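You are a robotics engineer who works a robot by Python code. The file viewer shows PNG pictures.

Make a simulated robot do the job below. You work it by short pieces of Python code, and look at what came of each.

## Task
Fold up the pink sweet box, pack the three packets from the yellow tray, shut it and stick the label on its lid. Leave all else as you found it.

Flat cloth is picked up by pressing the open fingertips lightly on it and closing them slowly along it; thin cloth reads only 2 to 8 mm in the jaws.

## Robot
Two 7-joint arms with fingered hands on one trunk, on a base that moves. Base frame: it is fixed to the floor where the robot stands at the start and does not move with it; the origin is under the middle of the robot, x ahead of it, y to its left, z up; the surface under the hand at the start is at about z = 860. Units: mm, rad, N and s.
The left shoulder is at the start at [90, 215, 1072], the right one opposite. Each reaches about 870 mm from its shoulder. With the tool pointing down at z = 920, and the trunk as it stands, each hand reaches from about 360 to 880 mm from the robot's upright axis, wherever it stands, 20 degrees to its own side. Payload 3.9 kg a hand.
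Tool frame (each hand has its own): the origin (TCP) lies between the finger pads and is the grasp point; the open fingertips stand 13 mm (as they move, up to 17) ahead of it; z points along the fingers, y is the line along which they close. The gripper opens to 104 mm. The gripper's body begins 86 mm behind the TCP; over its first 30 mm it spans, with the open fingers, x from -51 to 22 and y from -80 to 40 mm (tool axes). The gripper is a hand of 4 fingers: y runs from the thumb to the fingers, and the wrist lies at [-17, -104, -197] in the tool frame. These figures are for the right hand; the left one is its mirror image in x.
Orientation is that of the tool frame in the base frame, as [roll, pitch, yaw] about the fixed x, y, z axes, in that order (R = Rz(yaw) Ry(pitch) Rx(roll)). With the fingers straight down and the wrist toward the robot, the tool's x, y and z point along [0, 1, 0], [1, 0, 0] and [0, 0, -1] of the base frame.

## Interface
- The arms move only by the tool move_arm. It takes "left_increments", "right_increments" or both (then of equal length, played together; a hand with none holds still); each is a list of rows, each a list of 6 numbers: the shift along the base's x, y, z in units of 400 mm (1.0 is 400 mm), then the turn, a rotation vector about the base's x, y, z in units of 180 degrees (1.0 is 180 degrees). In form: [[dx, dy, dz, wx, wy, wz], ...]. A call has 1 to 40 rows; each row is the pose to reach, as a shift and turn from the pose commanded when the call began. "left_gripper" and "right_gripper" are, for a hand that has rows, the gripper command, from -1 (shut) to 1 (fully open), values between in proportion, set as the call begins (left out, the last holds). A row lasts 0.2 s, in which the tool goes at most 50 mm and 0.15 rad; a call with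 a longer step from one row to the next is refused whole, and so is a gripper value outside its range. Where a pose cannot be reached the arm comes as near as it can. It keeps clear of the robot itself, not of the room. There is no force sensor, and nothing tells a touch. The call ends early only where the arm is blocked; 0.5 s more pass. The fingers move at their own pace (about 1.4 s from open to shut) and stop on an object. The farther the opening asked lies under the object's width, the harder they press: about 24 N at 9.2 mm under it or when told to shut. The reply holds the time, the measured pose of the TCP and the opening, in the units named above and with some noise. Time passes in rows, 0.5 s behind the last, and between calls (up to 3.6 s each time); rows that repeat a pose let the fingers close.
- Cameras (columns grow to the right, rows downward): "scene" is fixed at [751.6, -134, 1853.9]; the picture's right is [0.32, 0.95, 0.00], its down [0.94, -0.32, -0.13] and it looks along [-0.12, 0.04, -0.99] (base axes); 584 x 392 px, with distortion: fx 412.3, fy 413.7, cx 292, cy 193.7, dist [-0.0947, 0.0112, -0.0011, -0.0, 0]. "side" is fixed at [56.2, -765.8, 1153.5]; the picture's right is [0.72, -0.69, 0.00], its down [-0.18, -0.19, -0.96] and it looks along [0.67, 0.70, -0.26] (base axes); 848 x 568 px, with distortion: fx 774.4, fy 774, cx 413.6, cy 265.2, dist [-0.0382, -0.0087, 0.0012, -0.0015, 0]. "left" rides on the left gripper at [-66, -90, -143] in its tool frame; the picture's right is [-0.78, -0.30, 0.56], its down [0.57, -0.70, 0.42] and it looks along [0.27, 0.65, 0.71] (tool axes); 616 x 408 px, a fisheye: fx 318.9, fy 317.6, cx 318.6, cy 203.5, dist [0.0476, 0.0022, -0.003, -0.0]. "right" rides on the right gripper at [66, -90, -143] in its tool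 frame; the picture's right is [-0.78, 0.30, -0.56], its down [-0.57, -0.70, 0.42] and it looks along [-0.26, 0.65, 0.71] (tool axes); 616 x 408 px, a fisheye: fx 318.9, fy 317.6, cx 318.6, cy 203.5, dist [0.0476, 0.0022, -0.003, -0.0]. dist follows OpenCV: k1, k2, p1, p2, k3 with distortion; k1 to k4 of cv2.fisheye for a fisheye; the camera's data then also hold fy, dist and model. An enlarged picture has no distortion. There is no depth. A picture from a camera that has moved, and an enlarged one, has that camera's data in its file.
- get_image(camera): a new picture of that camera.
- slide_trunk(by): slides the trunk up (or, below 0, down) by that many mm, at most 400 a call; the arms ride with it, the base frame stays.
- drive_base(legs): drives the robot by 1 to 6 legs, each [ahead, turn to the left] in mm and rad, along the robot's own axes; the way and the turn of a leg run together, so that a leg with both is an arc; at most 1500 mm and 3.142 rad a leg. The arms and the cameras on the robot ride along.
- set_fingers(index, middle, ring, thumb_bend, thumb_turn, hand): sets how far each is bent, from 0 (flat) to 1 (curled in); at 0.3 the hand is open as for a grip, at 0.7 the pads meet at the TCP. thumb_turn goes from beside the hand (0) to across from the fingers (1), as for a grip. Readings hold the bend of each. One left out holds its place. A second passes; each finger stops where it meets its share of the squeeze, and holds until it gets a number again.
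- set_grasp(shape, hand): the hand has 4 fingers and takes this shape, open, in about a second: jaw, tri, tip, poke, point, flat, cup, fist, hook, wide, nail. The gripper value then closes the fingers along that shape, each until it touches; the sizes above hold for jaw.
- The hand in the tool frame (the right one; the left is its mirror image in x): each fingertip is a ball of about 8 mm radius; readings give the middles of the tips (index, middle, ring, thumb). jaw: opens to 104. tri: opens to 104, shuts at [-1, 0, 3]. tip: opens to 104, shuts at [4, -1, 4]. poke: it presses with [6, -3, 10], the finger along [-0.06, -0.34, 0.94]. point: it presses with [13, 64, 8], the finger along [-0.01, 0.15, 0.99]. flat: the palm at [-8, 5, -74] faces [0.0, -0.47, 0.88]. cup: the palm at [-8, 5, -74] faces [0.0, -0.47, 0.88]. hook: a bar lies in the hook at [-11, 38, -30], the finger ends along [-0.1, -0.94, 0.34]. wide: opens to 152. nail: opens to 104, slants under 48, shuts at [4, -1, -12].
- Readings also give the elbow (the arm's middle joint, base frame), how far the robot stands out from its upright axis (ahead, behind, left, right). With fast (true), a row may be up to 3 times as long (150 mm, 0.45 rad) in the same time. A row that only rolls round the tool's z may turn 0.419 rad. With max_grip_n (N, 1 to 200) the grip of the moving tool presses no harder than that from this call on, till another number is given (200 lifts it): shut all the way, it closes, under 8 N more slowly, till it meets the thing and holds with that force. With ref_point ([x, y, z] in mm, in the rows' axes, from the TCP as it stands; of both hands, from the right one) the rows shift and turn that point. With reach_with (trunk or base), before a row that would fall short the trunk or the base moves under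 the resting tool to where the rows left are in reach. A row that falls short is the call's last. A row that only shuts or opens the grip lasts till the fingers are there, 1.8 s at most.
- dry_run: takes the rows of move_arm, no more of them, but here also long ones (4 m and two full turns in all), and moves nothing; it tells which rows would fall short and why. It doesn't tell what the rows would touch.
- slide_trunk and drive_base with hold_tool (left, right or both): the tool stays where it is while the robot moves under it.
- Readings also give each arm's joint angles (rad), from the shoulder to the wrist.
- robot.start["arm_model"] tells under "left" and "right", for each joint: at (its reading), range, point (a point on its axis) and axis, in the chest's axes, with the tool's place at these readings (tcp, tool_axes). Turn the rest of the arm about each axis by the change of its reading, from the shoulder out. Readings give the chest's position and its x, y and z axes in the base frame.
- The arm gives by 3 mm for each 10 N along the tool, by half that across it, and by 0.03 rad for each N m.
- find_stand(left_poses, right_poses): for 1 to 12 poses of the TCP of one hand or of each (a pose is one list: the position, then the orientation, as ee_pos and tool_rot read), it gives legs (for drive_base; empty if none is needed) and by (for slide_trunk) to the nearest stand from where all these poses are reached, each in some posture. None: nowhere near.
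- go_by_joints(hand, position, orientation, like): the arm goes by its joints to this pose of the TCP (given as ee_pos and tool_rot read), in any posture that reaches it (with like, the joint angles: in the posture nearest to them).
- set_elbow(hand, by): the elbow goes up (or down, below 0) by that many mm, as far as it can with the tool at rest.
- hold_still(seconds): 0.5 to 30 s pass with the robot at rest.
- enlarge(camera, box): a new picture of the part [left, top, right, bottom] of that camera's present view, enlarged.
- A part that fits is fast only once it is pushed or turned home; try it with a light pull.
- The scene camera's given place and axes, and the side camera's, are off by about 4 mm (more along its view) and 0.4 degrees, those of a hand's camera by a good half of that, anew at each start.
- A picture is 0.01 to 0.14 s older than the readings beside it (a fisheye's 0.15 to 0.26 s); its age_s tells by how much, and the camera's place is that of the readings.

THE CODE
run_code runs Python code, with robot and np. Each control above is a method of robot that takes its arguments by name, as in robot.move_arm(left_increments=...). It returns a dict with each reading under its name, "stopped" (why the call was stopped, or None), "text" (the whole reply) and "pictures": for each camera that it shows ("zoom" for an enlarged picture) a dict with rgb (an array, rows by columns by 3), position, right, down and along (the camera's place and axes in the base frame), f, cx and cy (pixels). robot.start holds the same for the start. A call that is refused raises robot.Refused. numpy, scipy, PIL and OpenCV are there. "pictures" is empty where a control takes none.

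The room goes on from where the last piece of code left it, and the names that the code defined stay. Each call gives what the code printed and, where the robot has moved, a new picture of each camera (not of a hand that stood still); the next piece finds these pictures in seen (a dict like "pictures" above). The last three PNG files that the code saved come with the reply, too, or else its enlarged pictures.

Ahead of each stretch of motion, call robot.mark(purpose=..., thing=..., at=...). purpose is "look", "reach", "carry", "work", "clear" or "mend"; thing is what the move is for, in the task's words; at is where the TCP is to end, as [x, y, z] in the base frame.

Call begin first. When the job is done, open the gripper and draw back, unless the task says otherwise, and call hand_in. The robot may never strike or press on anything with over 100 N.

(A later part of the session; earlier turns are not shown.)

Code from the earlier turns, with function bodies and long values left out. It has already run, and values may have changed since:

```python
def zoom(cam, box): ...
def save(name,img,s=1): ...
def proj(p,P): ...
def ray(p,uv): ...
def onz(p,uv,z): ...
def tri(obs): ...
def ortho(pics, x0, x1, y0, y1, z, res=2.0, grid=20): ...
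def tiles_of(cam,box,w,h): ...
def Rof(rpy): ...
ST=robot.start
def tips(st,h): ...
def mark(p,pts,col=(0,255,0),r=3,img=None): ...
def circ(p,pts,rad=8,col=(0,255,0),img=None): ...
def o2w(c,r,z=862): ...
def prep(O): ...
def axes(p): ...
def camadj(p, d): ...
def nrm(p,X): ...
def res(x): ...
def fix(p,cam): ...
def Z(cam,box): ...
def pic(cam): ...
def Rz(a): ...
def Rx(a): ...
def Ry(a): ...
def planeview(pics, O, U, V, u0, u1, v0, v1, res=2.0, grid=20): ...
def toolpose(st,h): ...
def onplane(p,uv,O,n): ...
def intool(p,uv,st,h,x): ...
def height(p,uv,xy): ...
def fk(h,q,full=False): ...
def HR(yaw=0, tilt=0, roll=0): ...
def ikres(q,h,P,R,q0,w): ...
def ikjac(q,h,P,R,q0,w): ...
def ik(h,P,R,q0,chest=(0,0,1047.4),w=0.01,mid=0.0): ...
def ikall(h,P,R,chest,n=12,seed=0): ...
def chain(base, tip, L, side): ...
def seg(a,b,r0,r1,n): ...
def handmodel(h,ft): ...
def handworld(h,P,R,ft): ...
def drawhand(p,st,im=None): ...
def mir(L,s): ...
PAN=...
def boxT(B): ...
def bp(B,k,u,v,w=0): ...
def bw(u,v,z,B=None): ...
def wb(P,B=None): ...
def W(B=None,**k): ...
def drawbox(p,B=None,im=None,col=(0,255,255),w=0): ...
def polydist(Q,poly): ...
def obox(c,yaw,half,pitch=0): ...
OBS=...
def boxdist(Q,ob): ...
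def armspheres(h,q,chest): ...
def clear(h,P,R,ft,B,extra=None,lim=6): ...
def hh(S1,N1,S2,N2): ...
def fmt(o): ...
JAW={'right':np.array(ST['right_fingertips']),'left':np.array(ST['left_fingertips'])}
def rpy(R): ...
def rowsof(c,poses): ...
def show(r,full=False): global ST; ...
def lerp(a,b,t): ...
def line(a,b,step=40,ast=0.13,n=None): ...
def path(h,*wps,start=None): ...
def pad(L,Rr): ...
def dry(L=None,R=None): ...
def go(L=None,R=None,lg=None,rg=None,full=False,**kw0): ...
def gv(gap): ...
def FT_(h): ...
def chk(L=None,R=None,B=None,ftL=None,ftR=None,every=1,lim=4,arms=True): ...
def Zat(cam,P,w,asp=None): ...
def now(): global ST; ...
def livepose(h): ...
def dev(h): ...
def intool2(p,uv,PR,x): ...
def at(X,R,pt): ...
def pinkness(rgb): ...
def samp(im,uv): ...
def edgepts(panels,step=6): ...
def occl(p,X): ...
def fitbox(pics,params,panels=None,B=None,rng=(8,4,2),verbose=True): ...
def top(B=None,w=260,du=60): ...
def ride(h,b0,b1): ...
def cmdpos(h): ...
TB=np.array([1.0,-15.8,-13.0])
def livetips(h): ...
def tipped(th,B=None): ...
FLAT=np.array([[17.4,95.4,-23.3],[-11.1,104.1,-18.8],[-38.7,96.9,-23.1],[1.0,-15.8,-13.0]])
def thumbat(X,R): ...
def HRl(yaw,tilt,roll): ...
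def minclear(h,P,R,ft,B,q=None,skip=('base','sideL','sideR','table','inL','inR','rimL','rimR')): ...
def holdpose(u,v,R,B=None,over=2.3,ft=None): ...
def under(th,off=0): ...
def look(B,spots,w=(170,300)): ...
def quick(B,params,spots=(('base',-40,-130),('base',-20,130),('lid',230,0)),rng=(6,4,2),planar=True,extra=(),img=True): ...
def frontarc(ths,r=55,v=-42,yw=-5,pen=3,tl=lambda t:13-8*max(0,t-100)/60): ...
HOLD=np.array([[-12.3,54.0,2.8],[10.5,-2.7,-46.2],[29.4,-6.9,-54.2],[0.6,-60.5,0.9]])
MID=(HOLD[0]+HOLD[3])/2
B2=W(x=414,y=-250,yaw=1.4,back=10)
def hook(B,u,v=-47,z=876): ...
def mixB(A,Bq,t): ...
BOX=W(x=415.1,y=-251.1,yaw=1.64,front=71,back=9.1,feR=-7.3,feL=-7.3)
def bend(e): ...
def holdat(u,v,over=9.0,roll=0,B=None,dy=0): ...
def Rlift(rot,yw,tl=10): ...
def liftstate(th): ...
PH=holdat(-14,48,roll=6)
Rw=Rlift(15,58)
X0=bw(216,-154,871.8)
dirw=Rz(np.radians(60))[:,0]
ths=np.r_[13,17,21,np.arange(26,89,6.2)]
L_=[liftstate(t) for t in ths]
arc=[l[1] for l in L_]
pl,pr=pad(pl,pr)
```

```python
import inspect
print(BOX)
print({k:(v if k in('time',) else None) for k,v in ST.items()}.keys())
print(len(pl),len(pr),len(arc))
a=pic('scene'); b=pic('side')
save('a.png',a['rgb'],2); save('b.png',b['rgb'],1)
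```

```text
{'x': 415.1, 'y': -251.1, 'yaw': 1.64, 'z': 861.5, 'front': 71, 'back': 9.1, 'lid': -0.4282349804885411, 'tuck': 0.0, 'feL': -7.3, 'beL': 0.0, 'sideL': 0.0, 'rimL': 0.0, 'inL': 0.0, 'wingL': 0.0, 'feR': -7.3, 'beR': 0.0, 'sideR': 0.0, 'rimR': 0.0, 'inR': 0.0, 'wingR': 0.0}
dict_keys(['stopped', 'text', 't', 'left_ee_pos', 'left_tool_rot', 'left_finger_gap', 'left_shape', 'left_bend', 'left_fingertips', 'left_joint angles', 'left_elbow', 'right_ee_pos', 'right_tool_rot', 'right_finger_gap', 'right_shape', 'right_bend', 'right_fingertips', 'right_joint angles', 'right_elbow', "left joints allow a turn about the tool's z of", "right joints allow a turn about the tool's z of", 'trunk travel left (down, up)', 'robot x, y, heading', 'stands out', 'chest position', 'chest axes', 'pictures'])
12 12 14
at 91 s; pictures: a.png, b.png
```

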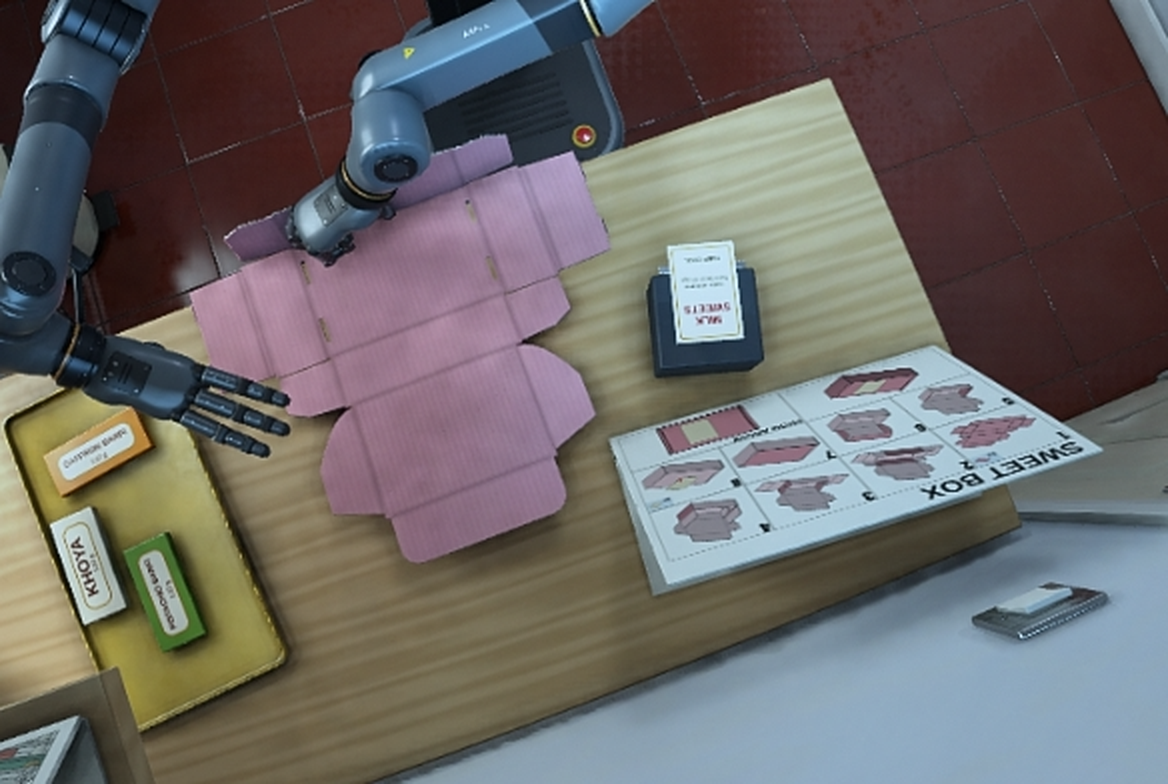

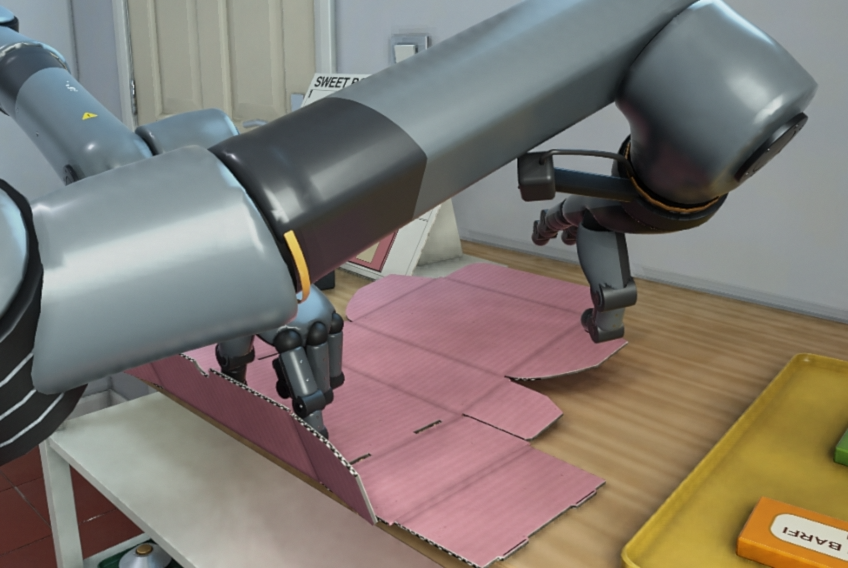

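```python
print(PAN)
for l,r in zip(pl,pr): print(l[0].round(0),r[0].round(0))
for r in arc: print(r[0].round(0),np.round(rpy(r[1]),2))
chk(pl,pr)
print(HOLD,MID,FLAT,TB,JAW)
print(OBS)
```

```text
{'base': (None, None, None, [(-74, -116.5), (74, -116.5), (74, 116.5), (-74, 116.5)]), 'front': ('base', (-74, 0), (0, 1), [(-74, -113.3), (-74, 113.3), (-142, 113.3), (-142, 10), (-135, 7), (-132, 0), (-135, -7), (-142, -10), (-142, -113.3)]), 'back': ('base', (74, 0), (0, -1), [(74, -113.3), (143, -113.3), (143, 113.3), (74, 113.3)]), 'lid': ('back', (143, 0), (0, -1), [(143, -105.3), (287.5, -105.3), (287.5, 105.3), (143, 105.3)]), 'tuck': ('lid', (287.5, 0), (0, -1), [(287.5, -100.5), (330, -100.5), (344, -94), (350, -80), (350, 80), (344, 94), (330, 100.5), (287.5, 100.5)]), 'feL': ('front', (0, 113.3), (1, 0), [(-77.5, 113.3), (-77.5, 179), (-81.5, 183), (-124.5, 183), (-137, 158), (-140, 113.3)]), 'beL': ('back', (0, 113.3), (1, 0), [(77.5, 113.3), (77.5, 179), (81.5, 183), (124.5, 183), (137.5, 158), (140.5, 113.3)]), 'sideL': ('base', (0, 116.5), (1, 0), [(-75.5, 116.5), (75.5, 116.5), (75.5, 185), (-75.5, 185)]), 'rimL': ('sideL', (0, 185), (1, 0), [(-71.5, 185), (71.5, 185), (71.5, 191.5), (-71.5, 191.5)]), 'inL': ('rimL', (0, 191.5), (1, 0), [(-71.5, 191.5), (71.5, 191.5), (68.3, 257.5), (53, 257.5), (51, 260.5), (27, 260.5), (25, 257.5), (-25, 257.5), (-27, 260.5), (-51, 260.5), (-53, 257.5), (-68.3, 257.5)]), 'wingL': ('lid', (0, 105.3), (1, 0), [(145, 105.3), (147, 115), (152, 124), (160, 134), (172, 144), (188, 154.5), (206.5, 164.2), (260, 164.2), (281, 105.3)]), 'feR': ('front', (0, -113.3), (-1, 0), [(-77.5, -113.3), (-77.5, -179), (-81.5, -183), (-124.5, -183), (-137, -158), (-140, -113.3)]), 'beR': ('back', (0, -113.3), (-1, 0), [(77.5, -113.3), (77.5, -179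), (81.5, -183), (124.5, -183), (137.5, -158), (140.5, -113.3)]), 'sideR': ('base', (0, -116.5), (-1, 0), [(-75.5, -116.5), (75.5, -116.5), (75.5, -185), (-75.5, -185)]), 'rimR': ('sideR', (0, -185), (-1, 0), [(-71.5, -185), (71.5, -185), (71.5, -191.5), (-71.5, -191.5)]), 'inR': ('rimR', (0, -191.5), (-1, 0), [(-71.5, -191.5), (71.5, -191.5), (68.3, -257.5), (53, -257.5), (51, -260.5), (27, -260.5), (25, -257.5), (-25, -257.5), (-27, -260.5), (-51, -260.5), (-53, -257.5), (-68.3, -257.5)]), 'wingR': ('lid', (0, -105.3), (-1, 0), [(145, -105.3), (147, -115), (152, -124), (160, -134), (172, -144), (188, -154.5), (206.5, -164.2), (260, -164.2), (281, -105.3)])}
[ 364. -283.  880.] [ 537. -455.  953.]
[ 377. -265.  882.] [ 561. -444.  939.]
[ 386. -245.  881.] [ 585. -433.  926.]
[ 396. -226.  881.] [ 609. -421.  913.]
[ 406. -206.  880.] [ 633. -410.  900.]
[ 406. -206.  872.] [ 633. -409.  889.]
[ 406. -206.  868.] [ 634. -408.  878.]
[ 406. -206.  864.] [ 635. -406.  867.]
[ 406. -206.  864.] [ 638. -401.  866.]
[ 406. -206.  864.] [ 641. -395.  865.]
[ 406. -206.  864.] [ 644. -390.  865.]
[ 406. -206.  864.] [ 648. -384.  865.]
[ 643. -384.  879.] [2.79 0.28 2.6 ]
[ 638. -383.  893.] [2.74 0.37 2.6 ]
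[ 632. -383.  906.] [2.69 0.46 2.6 ]
[ 620. -380.  919.] [2.63 0.57 2.59]
[ 603. -376.  931.] [2.59 0.7  2.61]
[ 586. -371.  939.] [2.55 0.83 2.63]
[ 576. -368.  941.] [2.53 0.94 2.64]
[ 564. -365.  944.] [2.54 1.04 2.69]
[ 553. -362.  946.] [2.57 1.13 2.74]
[ 543. -360.  948.] [2.62 1.23 2.81]
[ 533. -360.  950.] [2.73 1.32 2.93]
[ 522. -359.  951.] [ 2.98  1.41 -3.1 ]
[ 511. -359.  952.] [-2.66  1.47 -2.45]
[ 500. -359.  951.] [-1.75  1.45 -1.54]
0  |L  |R  
1  |L  |R  
2  |L  |R  
3  |L  |R  
4  |L  |R  
5  |L indextip/base:-3 thumbtip/base:0 indextip/table:0 index/base:3 thumbtip/table:3 |R  
6  |L indextip/base:-7 thumbtip/base:-4 indextip/table:-4 index/base:-1 thumbtip/table:-1 index/table:2 thumb/base:2 thumbtip/sideL:3 |R thumbtip/wingR:4 
7  |L thumbtip/base:-8 indextip/table:-8 indextip/base:-7 index/base:-5 thumbtip/table:-5 index/table:-2 thumb/base:-2 thumb/table:1 thumbtip/sideL:2 |R  
8  |L thumbtip/base:-8 indextip/table:-8 indextip/base:-7 index/base:-5 thumbtip/table:-5 index/table:-2 thumb/base:-2 thumb/table:1 thumbtip/sideL:2 |R thumbtip/wingR:2 thumbtip/table:4 thumb/table:4 
9  |L thumbtip/base:-8 indextip/table:-8 indextip/base:-7 index/base:-5 thumbtip/table:-5 index/table:-2 thumb/base:-2 thumb/table:1 thumbtip/sideL:2 |R thumb/wingR:1 thumbtip/wingR:1 thumbtip/table:3 thumb/table:3 
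10  |L thumbtip/base:-8 indextip/table:-8 indextip/base:-7 index/base:-5 thumbtip/table:-5 index/table:-2 thumb/base:-2 thumb/table:1 thumbtip/sideL:2 |R thumb/wingR:-1 thumbtip/wingR:2 thumbtip/table:3 thumb/table:3 
11  |L thumbtip/base:-8 indextip/table:-8 indextip/base:-7 index/base:-5 thumbtip/table:-5 index/table:-2 thumb/base:-2 thumb/table:1 thumbtip/sideL:2 |R thumb/wingR:-3 thumbtip/table:3 thumbtip/wingR:3 thumb/table:3 
q end [ 1.49  0.38 -1.64  1.63  1.21 -0.59  0.28] [ 1.03  0.67 -0.1   0.37  1.53 -1.25 -1.67]
[[-12.3  54.    2.8]
 [ 10.5  -2.7 -46.2]
 [ 29.4  -6.9 -54.2]
 [  0.6 -60.5   0.9]] [-5.85 -3.25  1.85] [[ 17.4  95.4 -23.3]
 [-11.1 104.1 -18.8]
 [-38.7  96.9 -23.1]
 [  1.  -15.8 -13. ]] [  1.  -15.8 -13. ] {'right': array([[ 11.5,  58.8,   2.7],
       [-10.5,  60.1,   3.2],
       [-35.4,  58.5,   0.3],
       [ -0.3, -60.1,   1. ]]), 'left': array([[-10.7,  58.2,   3.6],
       [ 11. ,  59.9,   3.2],
       [ 35.1,  59.6,   0.3],
       [  0.3, -59.8,   0.8]])}
{'table': (array([ 688. , -242.2,  845. ]), array([[ 1.   , -0.024,  0.   ],
       [ 0.024,  1.   ,  0.   ],
       [ 0.   ,  0.   ,  1.   ]]), array([325., 700.,  15.])), 'block': (array([609.5,  77. , 896.5]), array([[ 0.971,  0.239,  0.   ],
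       [-0.239,  0.971,  0.   ],
       [ 0.   ,  0.   ,  1.   ]]), array([54. , 59. , 36.5])), 'label': (array([555.,  90., 935.]), array([[ 0.971,  0.239,  0.   ],
       [-0.239,  0.971,  0.   ],
       [ 0.   ,  0.   ,  1.   ]]), array([55., 36.,  2.])), 'tray': (array([ 635., -645.,  870.]), array([[ 0.995, -0.105,  0.   ],
       [ 0.105,  0.995,  0.   ],
       [ 0.   ,  0.   ,  1.   ]]), array([200., 112.,  11.])), 'green': (array([ 700., -628.,  877.]), array([[ 0.995, -0.105,  0.   ],
       [ 0.105,  0.995,  0.   ],
       [ 0.   ,  0.   ,  1.   ]]), array([64., 29., 15.])), 'white': (array([ 640., -710.,  877.]), array([[ 0.998, -0.07 ,  0.   ],
       [ 0.07 ,  0.998,  0.   ],
       [ 0.   ,  0.   ,  1.   ]]), array([64., 29., 15.])), 'orange': (array([ 513., -663.,  877.]), array([[ 0.174,  0.985,  0.   ],
       [-0.985,  0.174,  0.   ],
       [ 0.   ,  0.   ,  1.   ]]), array([64., 29., 15.])), 'card': (array([775.,  85., 990.]), array([[ 0.882,  0.035,  0.469],
       [-0.031,  0.999, -0.016],
       [-0.469,  0.   ,  0.883]]), array([  3., 160., 150.]))}
at 91 s; pictures: none, as the robot has not moved
```

```python
robot.mark(purpose='reach',thing='lid wing of the pink sweet box',at=[float(x) for x in pr[-1][0].round(0)])
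go(pl,pr)
print(dev('left'),dev('right'))
za=Zat('side',bp(BOX,'wingR',216,-154),260);save('a.png',drawbox(za,BOX),1.2)
save('b.png',drawbox(top(BOX,300,50),BOX),2)
```

```text
t 94.4 stopped None chest [-86.9, 1.4, 1178.6]
  left [ 404.8 -206.6  873.6] dev [-1.  -0.6  9.4] [-1.9 -0.1 -0.2] gap 93.4 q [ 1.5   0.4  -1.64  1.65  1.2  -0.56  0.29]
  right [ 645.7 -381.8  865.9] dev [-1.8  2.1  1.2] [-0.2 -0.  -0.1] gap 97.8 q [ 0.97  0.68 -0.09  0.49  1.52 -1.24 -1.61]
  TXT ["left joints allow a turn about the tool's z of: [1.222, -2.094]", "right joints allow a turn about the tool's z of: [3.142, 0.0]"]
(array([-0.6, -0.8,  9.9]), array([-2.01,  0.02, -0.13])) (array([-3.3,  0.9,  1.4]), array([-0.19, -0.  , -0.31]))
at 94 s; pictures: scene, right, left, side, a.png, b.png
```

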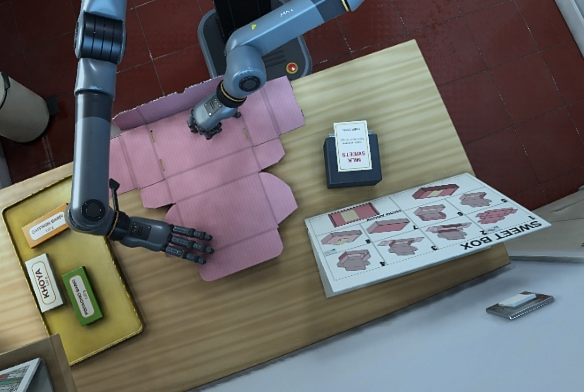

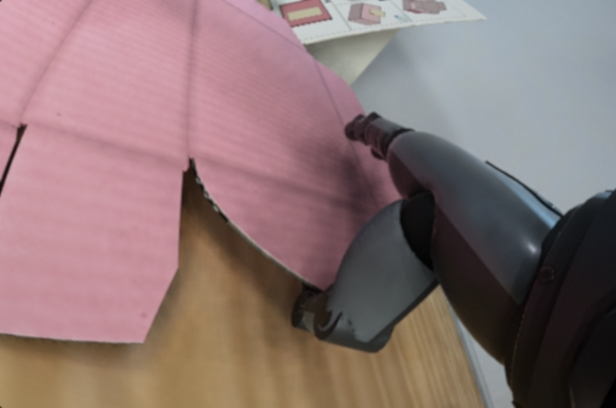

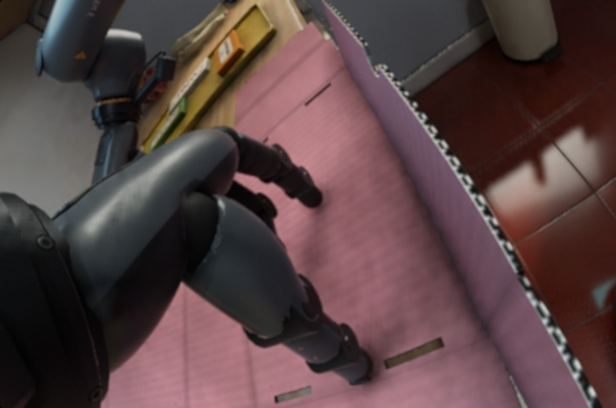

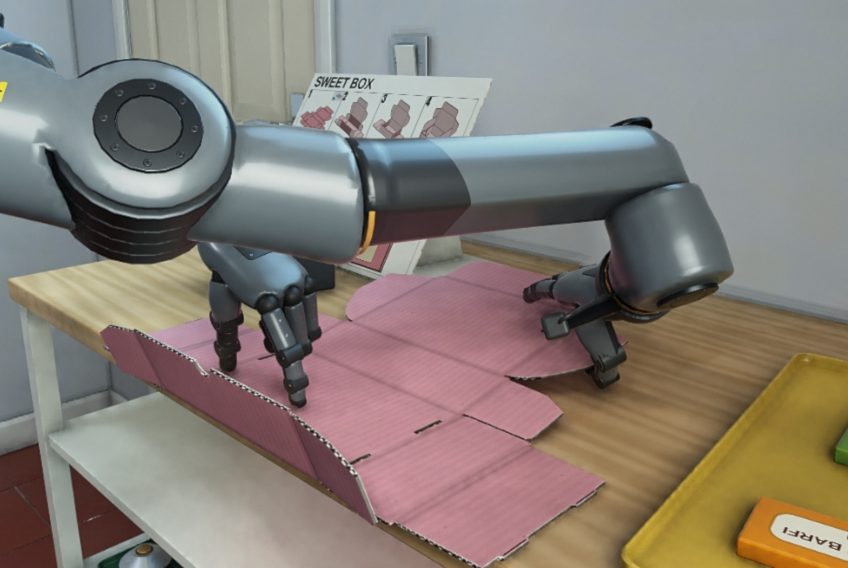

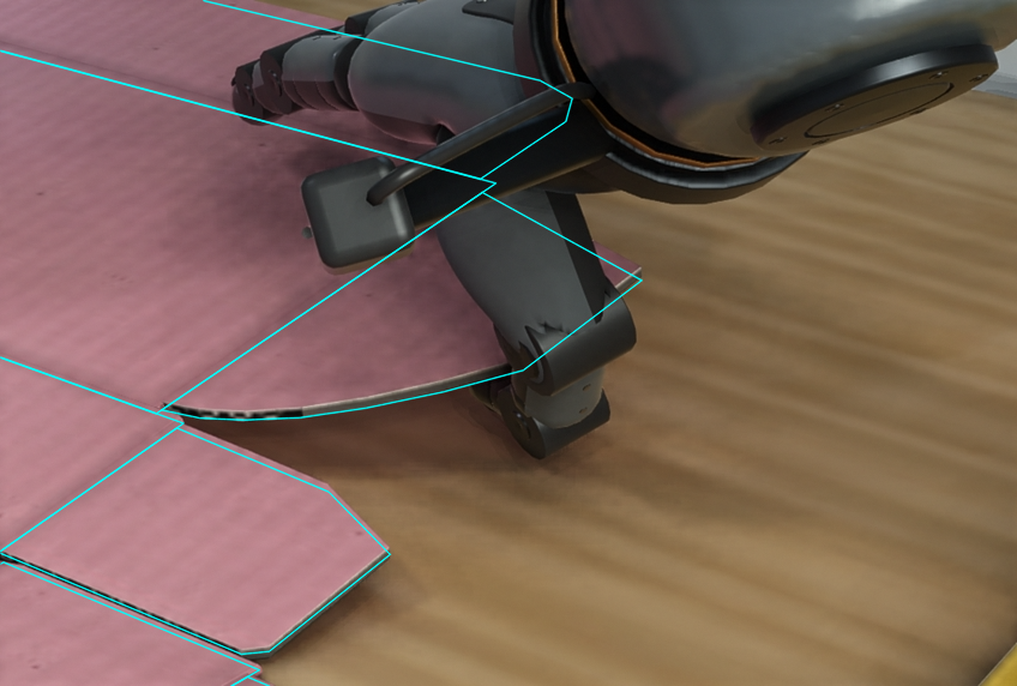

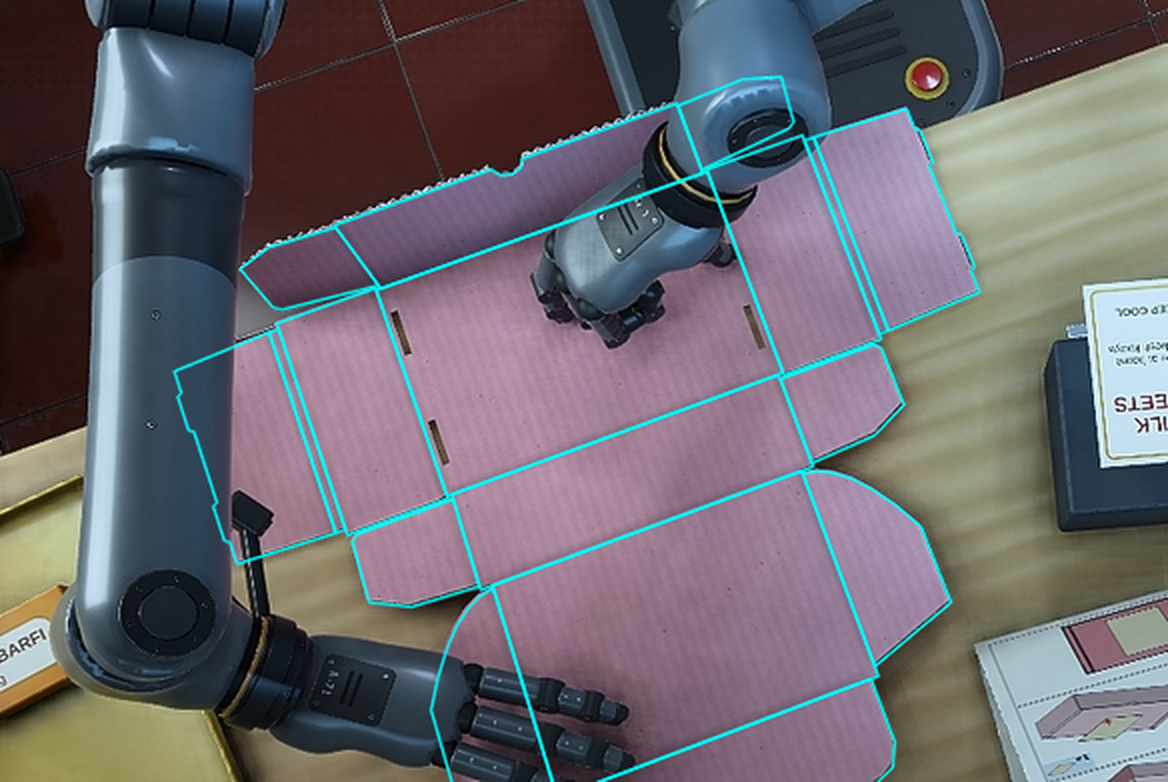

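```python
print([round(b['back']) for b in L_] if isinstance(L_[0],dict) else [round(b[0]['back']) for b in L_])
robot.mark(purpose='work',thing='back wall of the pink sweet box',at=[float(x) for x in arc[-1][0].round(0)])
go(None,arc[:7])
print(dev('left'),dev('right'))
Bp=L_[6] if isinstance(L_[0],dict) else L_[6][0]
Bq=quick(Bp,['back','lid','wingR'],spots=(('base',-40,-130),('base',-20,130),('lid',230,0),('beR',110,-150)))
print({k:round(v,1) for k,v in Bq.items()})
```

```text
[13, 17, 21, 26, 32, 38, 45, 51, 57, 63, 69, 76, 82, 88]
t 96.2 stopped None chest [-87.4, 0.5, 1177.3]
  left [ 404.8 -206.8  873.5] dev [-1.  -0.8  9.3] [-2.  -0.  -0.3] gap 93.4 q [ 1.5   0.4  -1.64  1.65  1.21 -0.56  0.28]
  right [ 574.8 -367.4  943.7] dev [-0.9  0.6  2.4] [-0.2 -0.4 -0.1] gap 98.6 q [ 0.26  0.67  0.27  1.52  1.76 -1.12 -2.04]
  TXT ["right joints allow a turn about the tool's z of: [1.222, -5.236]"]
(array([-0.7, -1. ,  9.9]), array([-2.02,  0.09, -0.18])) (array([-1.2,  1. ,  1.4]), array([-0.05, -0.47, -0.06]))
fit {'back': 47.25, 'lid': 4.49, 'wingR': 7.38} n 417 inl 156
{'x': 413.2, 'y': -251.2, 'yaw': 1.1, 'z': 861.5, 'front': 71, 'back': 47.2, 'lid': 4.5, 'tuck': 0.0, 'feL': -7.3, 'beL': 0.0, 'sideL': 0.0, 'rimL': 0.0, 'inL': 0.0, 'wingL': 0.0, 'feR': -7.3, 'beR': 0.0, 'sideR': 0.0, 'rimR': 0.0, 'inR': 0.0, 'wingR': 7.4}
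at 96 s; pictures: scene, right, side, a.png, b.png
```

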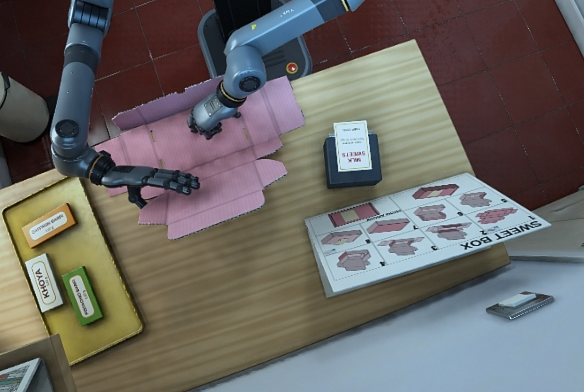

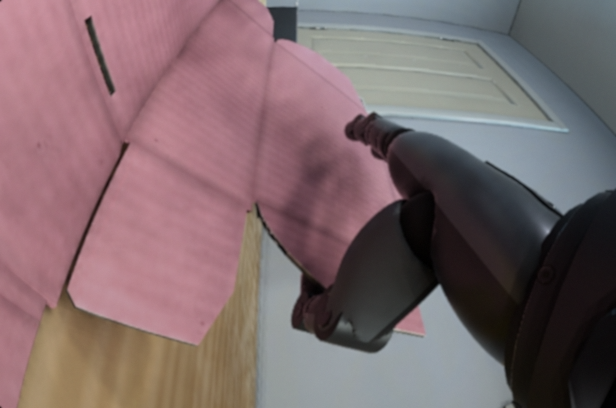

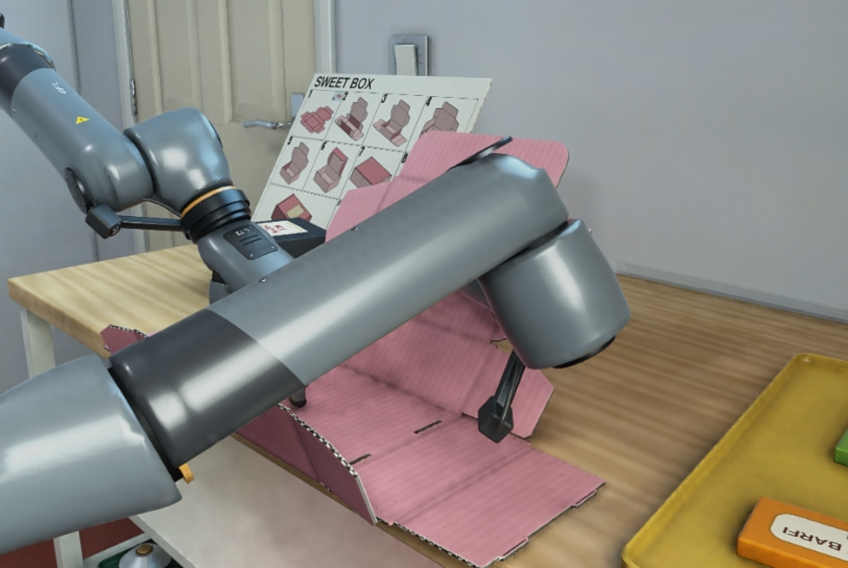

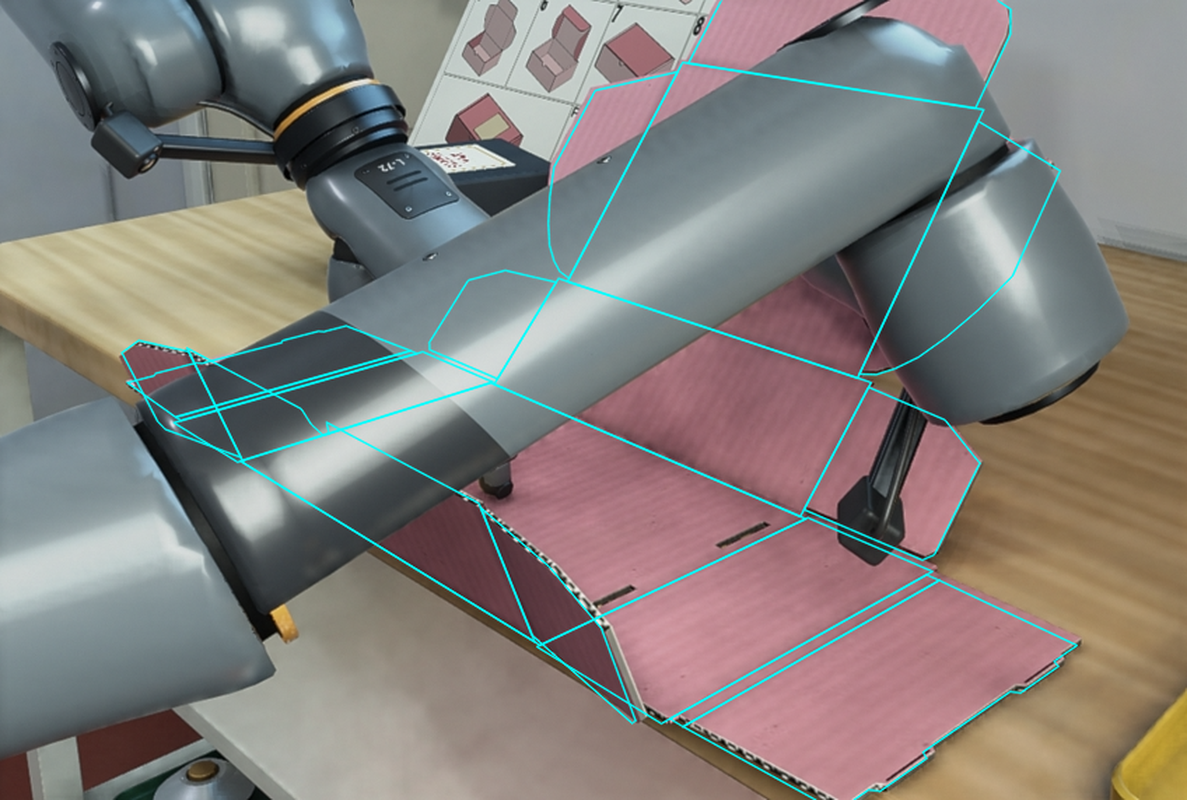

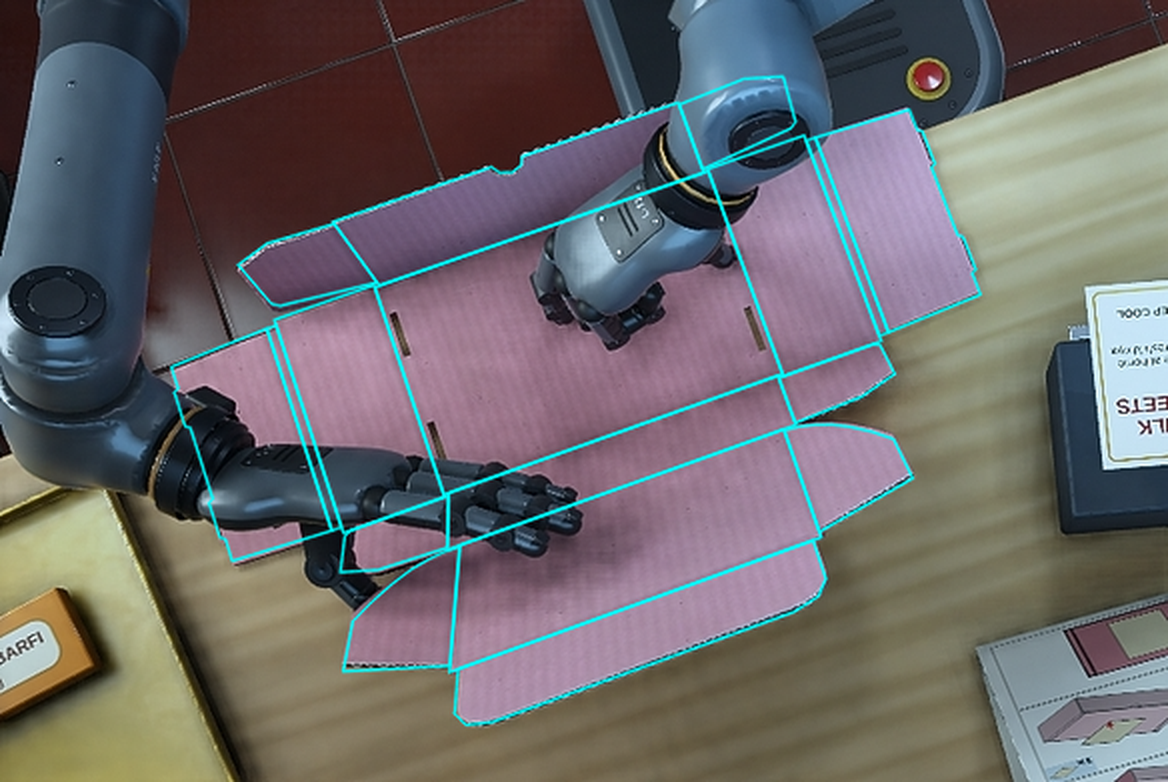

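```python
BOX.update({k:Bq[k] for k in('x','y','yaw')})
L2=[liftstate(t) for t in (53,59,65,71,77,83,89,95,100)]
chk(None,[x[1] for x in L2],B=[x[0] for x in L2],lim=12)
for x in L2: print(round(x[0]['back']),round(x[0]['lid'],1),round(x[0]['wingR'],1),x[1][0].round(0))
```

```text
0  |L indextip/base:-8 thumbtip/base:-8 indextip/table:-7 thumbtip/table:-5 index/base:-5 thumb/base:-2 index/table:-2 thumb/table:1 thumbtip/sideL:2 thumb/sideL:5 |R thumb/wingR:-1 thumbtip/wingR:-1 
1  |L indextip/base:-8 thumbtip/base:-8 indextip/table:-7 thumbtip/table:-5 index/base:-5 thumb/base:-2 index/table:-2 thumb/table:1 thumbtip/sideL:2 thumb/sideL:5 |R thumb/wingR:-1 thumbtip/wingR:-1 
2  |L indextip/base:-8 thumbtip/base:-8 indextip/table:-7 thumbtip/table:-5 index/base:-5 thumb/base:-2 index/table:-2 thumb/table:1 thumbtip/sideL:2 thumb/sideL:5 |R thumb/wingR:-1 thumbtip/wingR:-1 
3  |L indextip/base:-8 thumbtip/base:-8 indextip/table:-7 thumbtip/table:-5 index/base:-5 thumb/base:-2 index/table:-2 thumb/table:1 thumbtip/sideL:2 thumb/sideL:5 |R thumb/wingR:-1 thumbtip/wingR:-1 
4  |L indextip/base:-8 thumbtip/base:-8 indextip/table:-7 thumbtip/table:-5 index/base:-5 thumb/base:-2 index/table:-2 thumb/table:1 thumbtip/sideL:2 thumb/sideL:5 |R thumb/wingR:-1 thumbtip/wingR:-1 
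5  |L indextip/base:-8 thumbtip/base:-8 indextip/table:-7 thumbtip/table:-5 index/base:-5 thumb/base:-2 index/table:-2 thumb/table:1 thumbtip/sideL:2 thumb/sideL:5 |R thumb/wingR:-2 thumbtip/wingR:-0 
6  |L indextip/base:-8 thumbtip/base:-8 indextip/table:-7 thumbtip/table:-5 index/base:-5 thumb/base:-2 index/table:-2 thumb/table:1 thumbtip/sideL:2 thumb/sideL:5 |R thumb/wingR:-2 thumbtip/wingR:-0 | HH (16, 'ring', 'middletip')
7  |L indextip/base:-8 thumbtip/base:-8 indextip/table:-7 thumbtip/table:-5 index/base:-5 thumb/base:-2 index/table:-2 wrist/wingL:-2 thumb/table:1 thumbtip/sideL:2 thumb/sideL:5 wrist/lid:7 wrist/tuck:10 |R thumb/wingR:-1 thumbtip/wingR:-0 ringtip/lid:9 ring/lid:12 | HH (11, 'ring', 'middletip')
8  |L wrist/wingL:-20 wrist/lid:-10 indextip/base:-8 thumbtip/base:-8 indextip/table:-7 thumbtip/table:-5 index/base:-5 wrist/tuck:-3 thumb/base:-2 index/table:-2 thumb/table:1 thumbtip/sideL:2 palm/lid:4 thumb/sideL:5 palm/wingL:9 |R thumb/wingR:-1 thumbtip/wingR:-0 ringtip/lid:6 ring/lid:8 cam/inR:11 | HH (10, 'ring', 'middletip')
q end [ 1.51  0.38 -1.65  1.62  1.22 -0.58  0.28] [-0.1   0.5   0.45  1.88  1.83 -1.18 -2.76]
53 9.4 19.2 [ 557. -366.  945.]
59 9.3 19.2 [ 547. -363.  946.]
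65 9.7 20.2 [ 537. -362.  948.]
71 10.4 21.3 [ 527. -361.  951.]
77 11.4 22.2 [ 517. -360.  952.]
83 12.7 23.4 [ 506. -360.  952.]
89 14.4 24.8 [ 496. -360.  951.]
95 16.0 26.2 [ 485. -360.  950.]
100 17.3 27.4 [ 477. -360.  948.]
at 96 s; pictures: none, as the robot has not moved
```

```python
arc2=[x[1] for x in L2[:7]]
go(None,arc2)
print(dev('left'),dev('right'))
Bq=quick(W(back=93,lid=8,wingR=12),['back','lid','wingR'],spots=(('base',-40,-130),('base',-20,130),('lid',230,0),('beR',110,-150)))
print({k:round(v,1) for k,v in Bq.items()})
```

```text
t 98.1 stopped None chest [-87.3, 0.1, 1177.3]
  left [ 405.  -206.1  873.7] dev [-0.8 -0.1  9.5] [-2.1 -0.  -0.4] gap 93.1 q [ 1.5   0.4  -1.64  1.65  1.21 -0.56  0.28]
  right [ 496.4 -360.8  951.2] dev [ 0.6 -1.1 -0.2] [-0.1 -0.2  0. ] gap 99.0 q [-0.04  0.52  0.44  1.83  1.82 -1.18 -2.75]
  TXT ["right joints allow a turn about the tool's z of: [3.491, -5.061]"]
(array([-0.6, -1.3,  9.9]), array([-2.04,  0.08, -0.2 ])) (array([-1.6, -0.7,  1.8]), array([-0.  , -0.16,  0.09]))
fit {'back': 95.03, 'lid': 3.68, 'wingR': 10.49} n 910 inl 474
{'x': 414.9, 'y': -251.3, 'yaw': 1.7, 'z': 861.5, 'front': 71, 'back': 95.0, 'lid': 3.7, 'tuck': 0.0, 'feL': -7.3, 'beL': 0.0, 'sideL': 0.0, 'rimL': 0.0, 'inL': 0.0, 'wingL': 0.0, 'feR': -7.3, 'beR': 0.0, 'sideR': 0.0, 'rimR': 0.0, 'inR': 0.0, 'wingR': 10.5}
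at 98 s; pictures: scene, right, side, a.png, b.png
```

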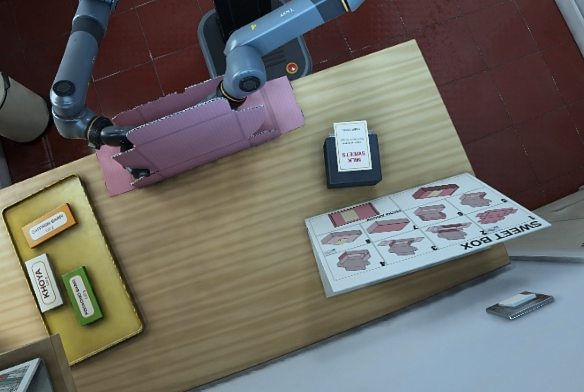

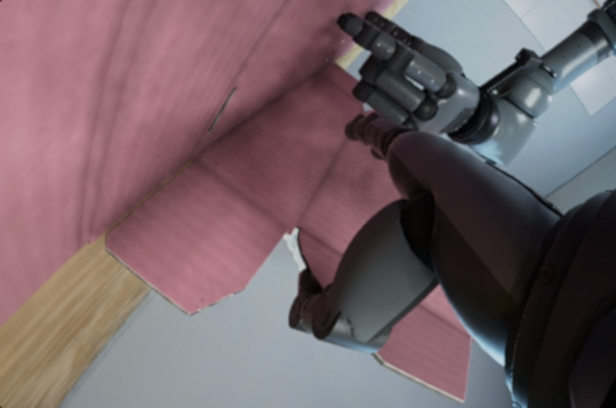

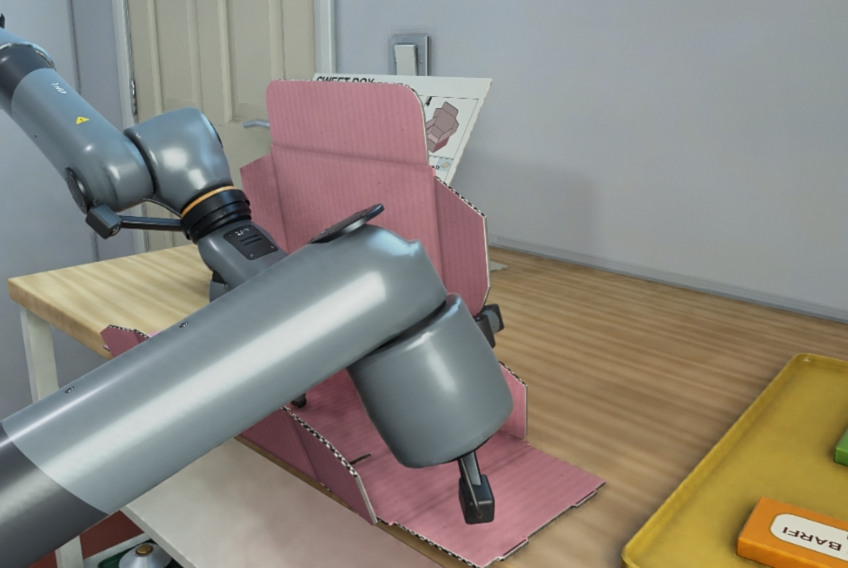

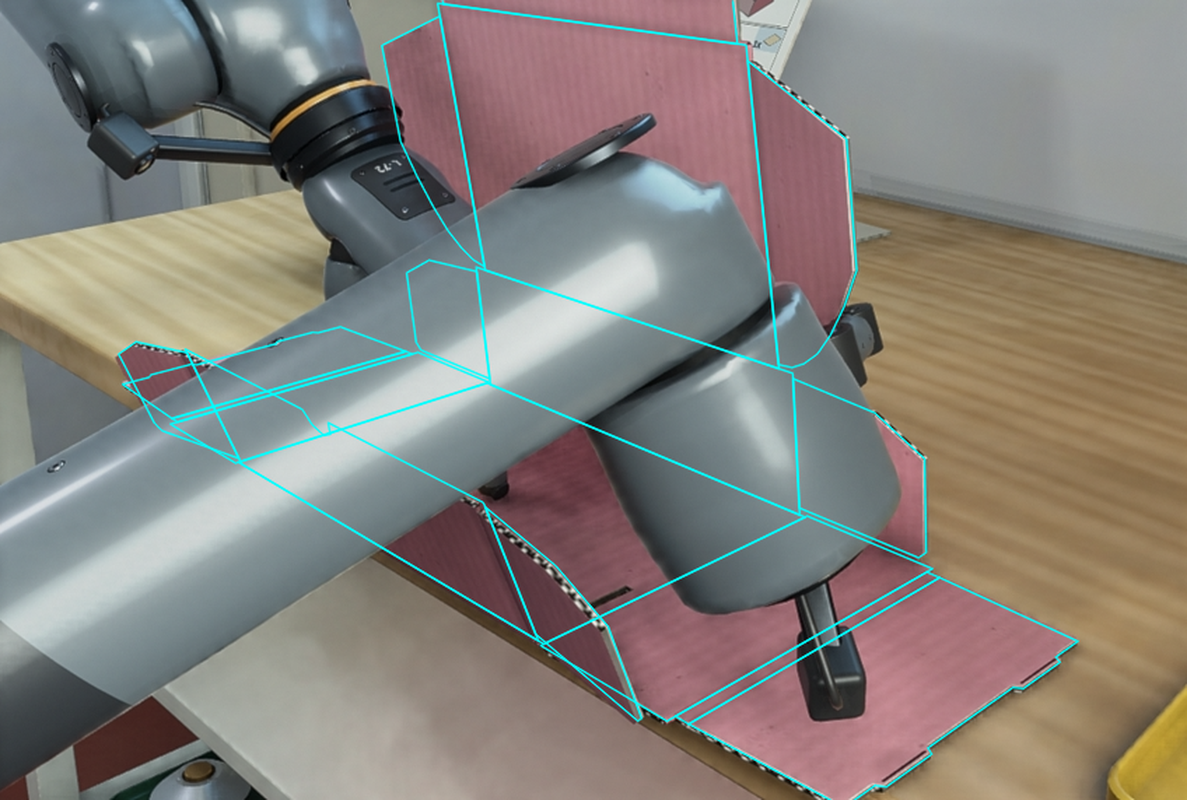

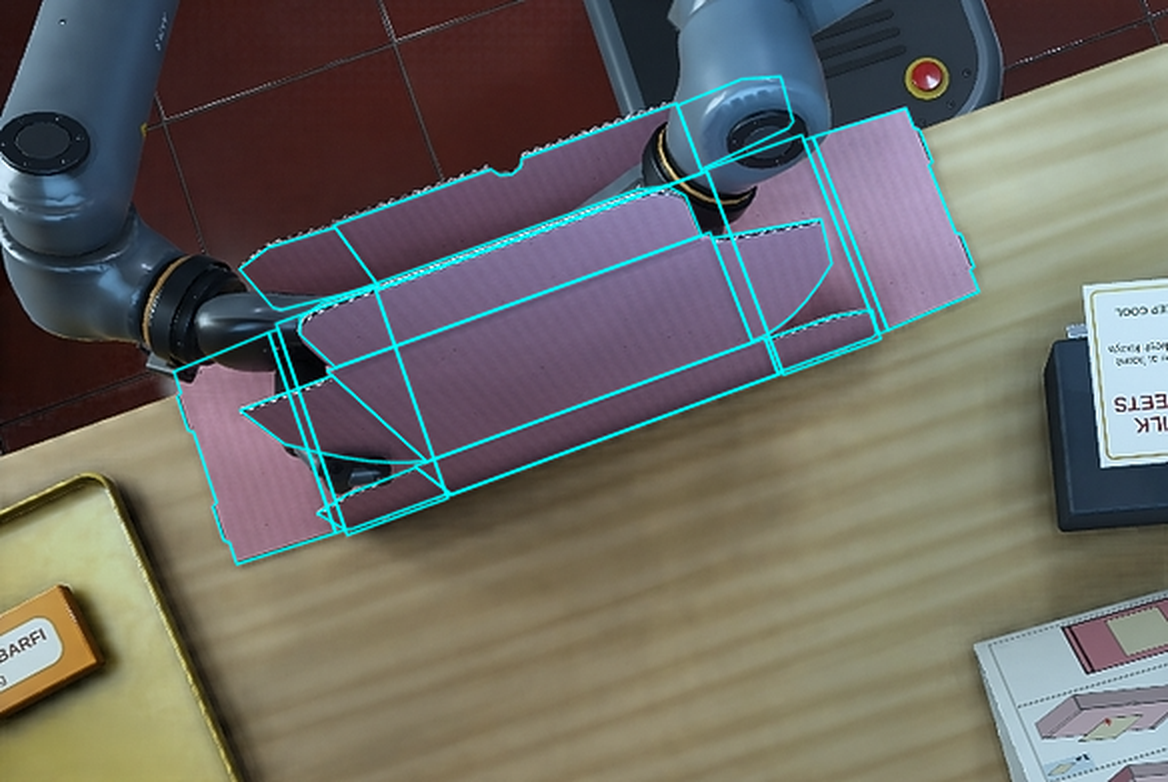

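```python
BOX.update({k:Bq[k] for k in('x','y','yaw')})
def meas(B,params,spots,n=2):
    out=[]
    for i in range(n):
        Bq=fitbox(look(B,spots),params,B=B,rng=(4,2,2),verbose=False);out.append([round(Bq[k],2) for k in params])
    return out
sp=(('lid',260,0),('beR',110,-150),('wingR',230,-140),('beL',110,150))
B95=Bq
print(meas(B95,['back','lid','wingR'],sp))
r=robot.hold_still(seconds=6);show(r)
print(meas(B95,['back','lid','wingR'],sp))
```

```text
[[94.8, 3.96, 10.68], [94.8, 3.95, 10.66]]
t 104.1 stopped None chest [-87.4, -0.0, 1177.3]
  left [ 404.9 -206.   873.7] dev [-0.9 -0.   9.5] [-2.1 -0.  -0.4] gap 93.1 q [ 1.5   0.4  -1.64  1.65  1.21 -0.56  0.28]
  right [ 495.  -359.   951.6] dev [-0.8  0.7  0.2] [-0.1 -0.2  0. ] gap 99.0 q [-0.05  0.51  0.44  1.83  1.82 -1.18 -2.75]
[[95.32, 3.91, 10.42], [95.47, 3.72, 10.32]]
at 104 s; pictures: scene, side, 447_zoom.png, 448_zoom.png, 449_zoom.png
```

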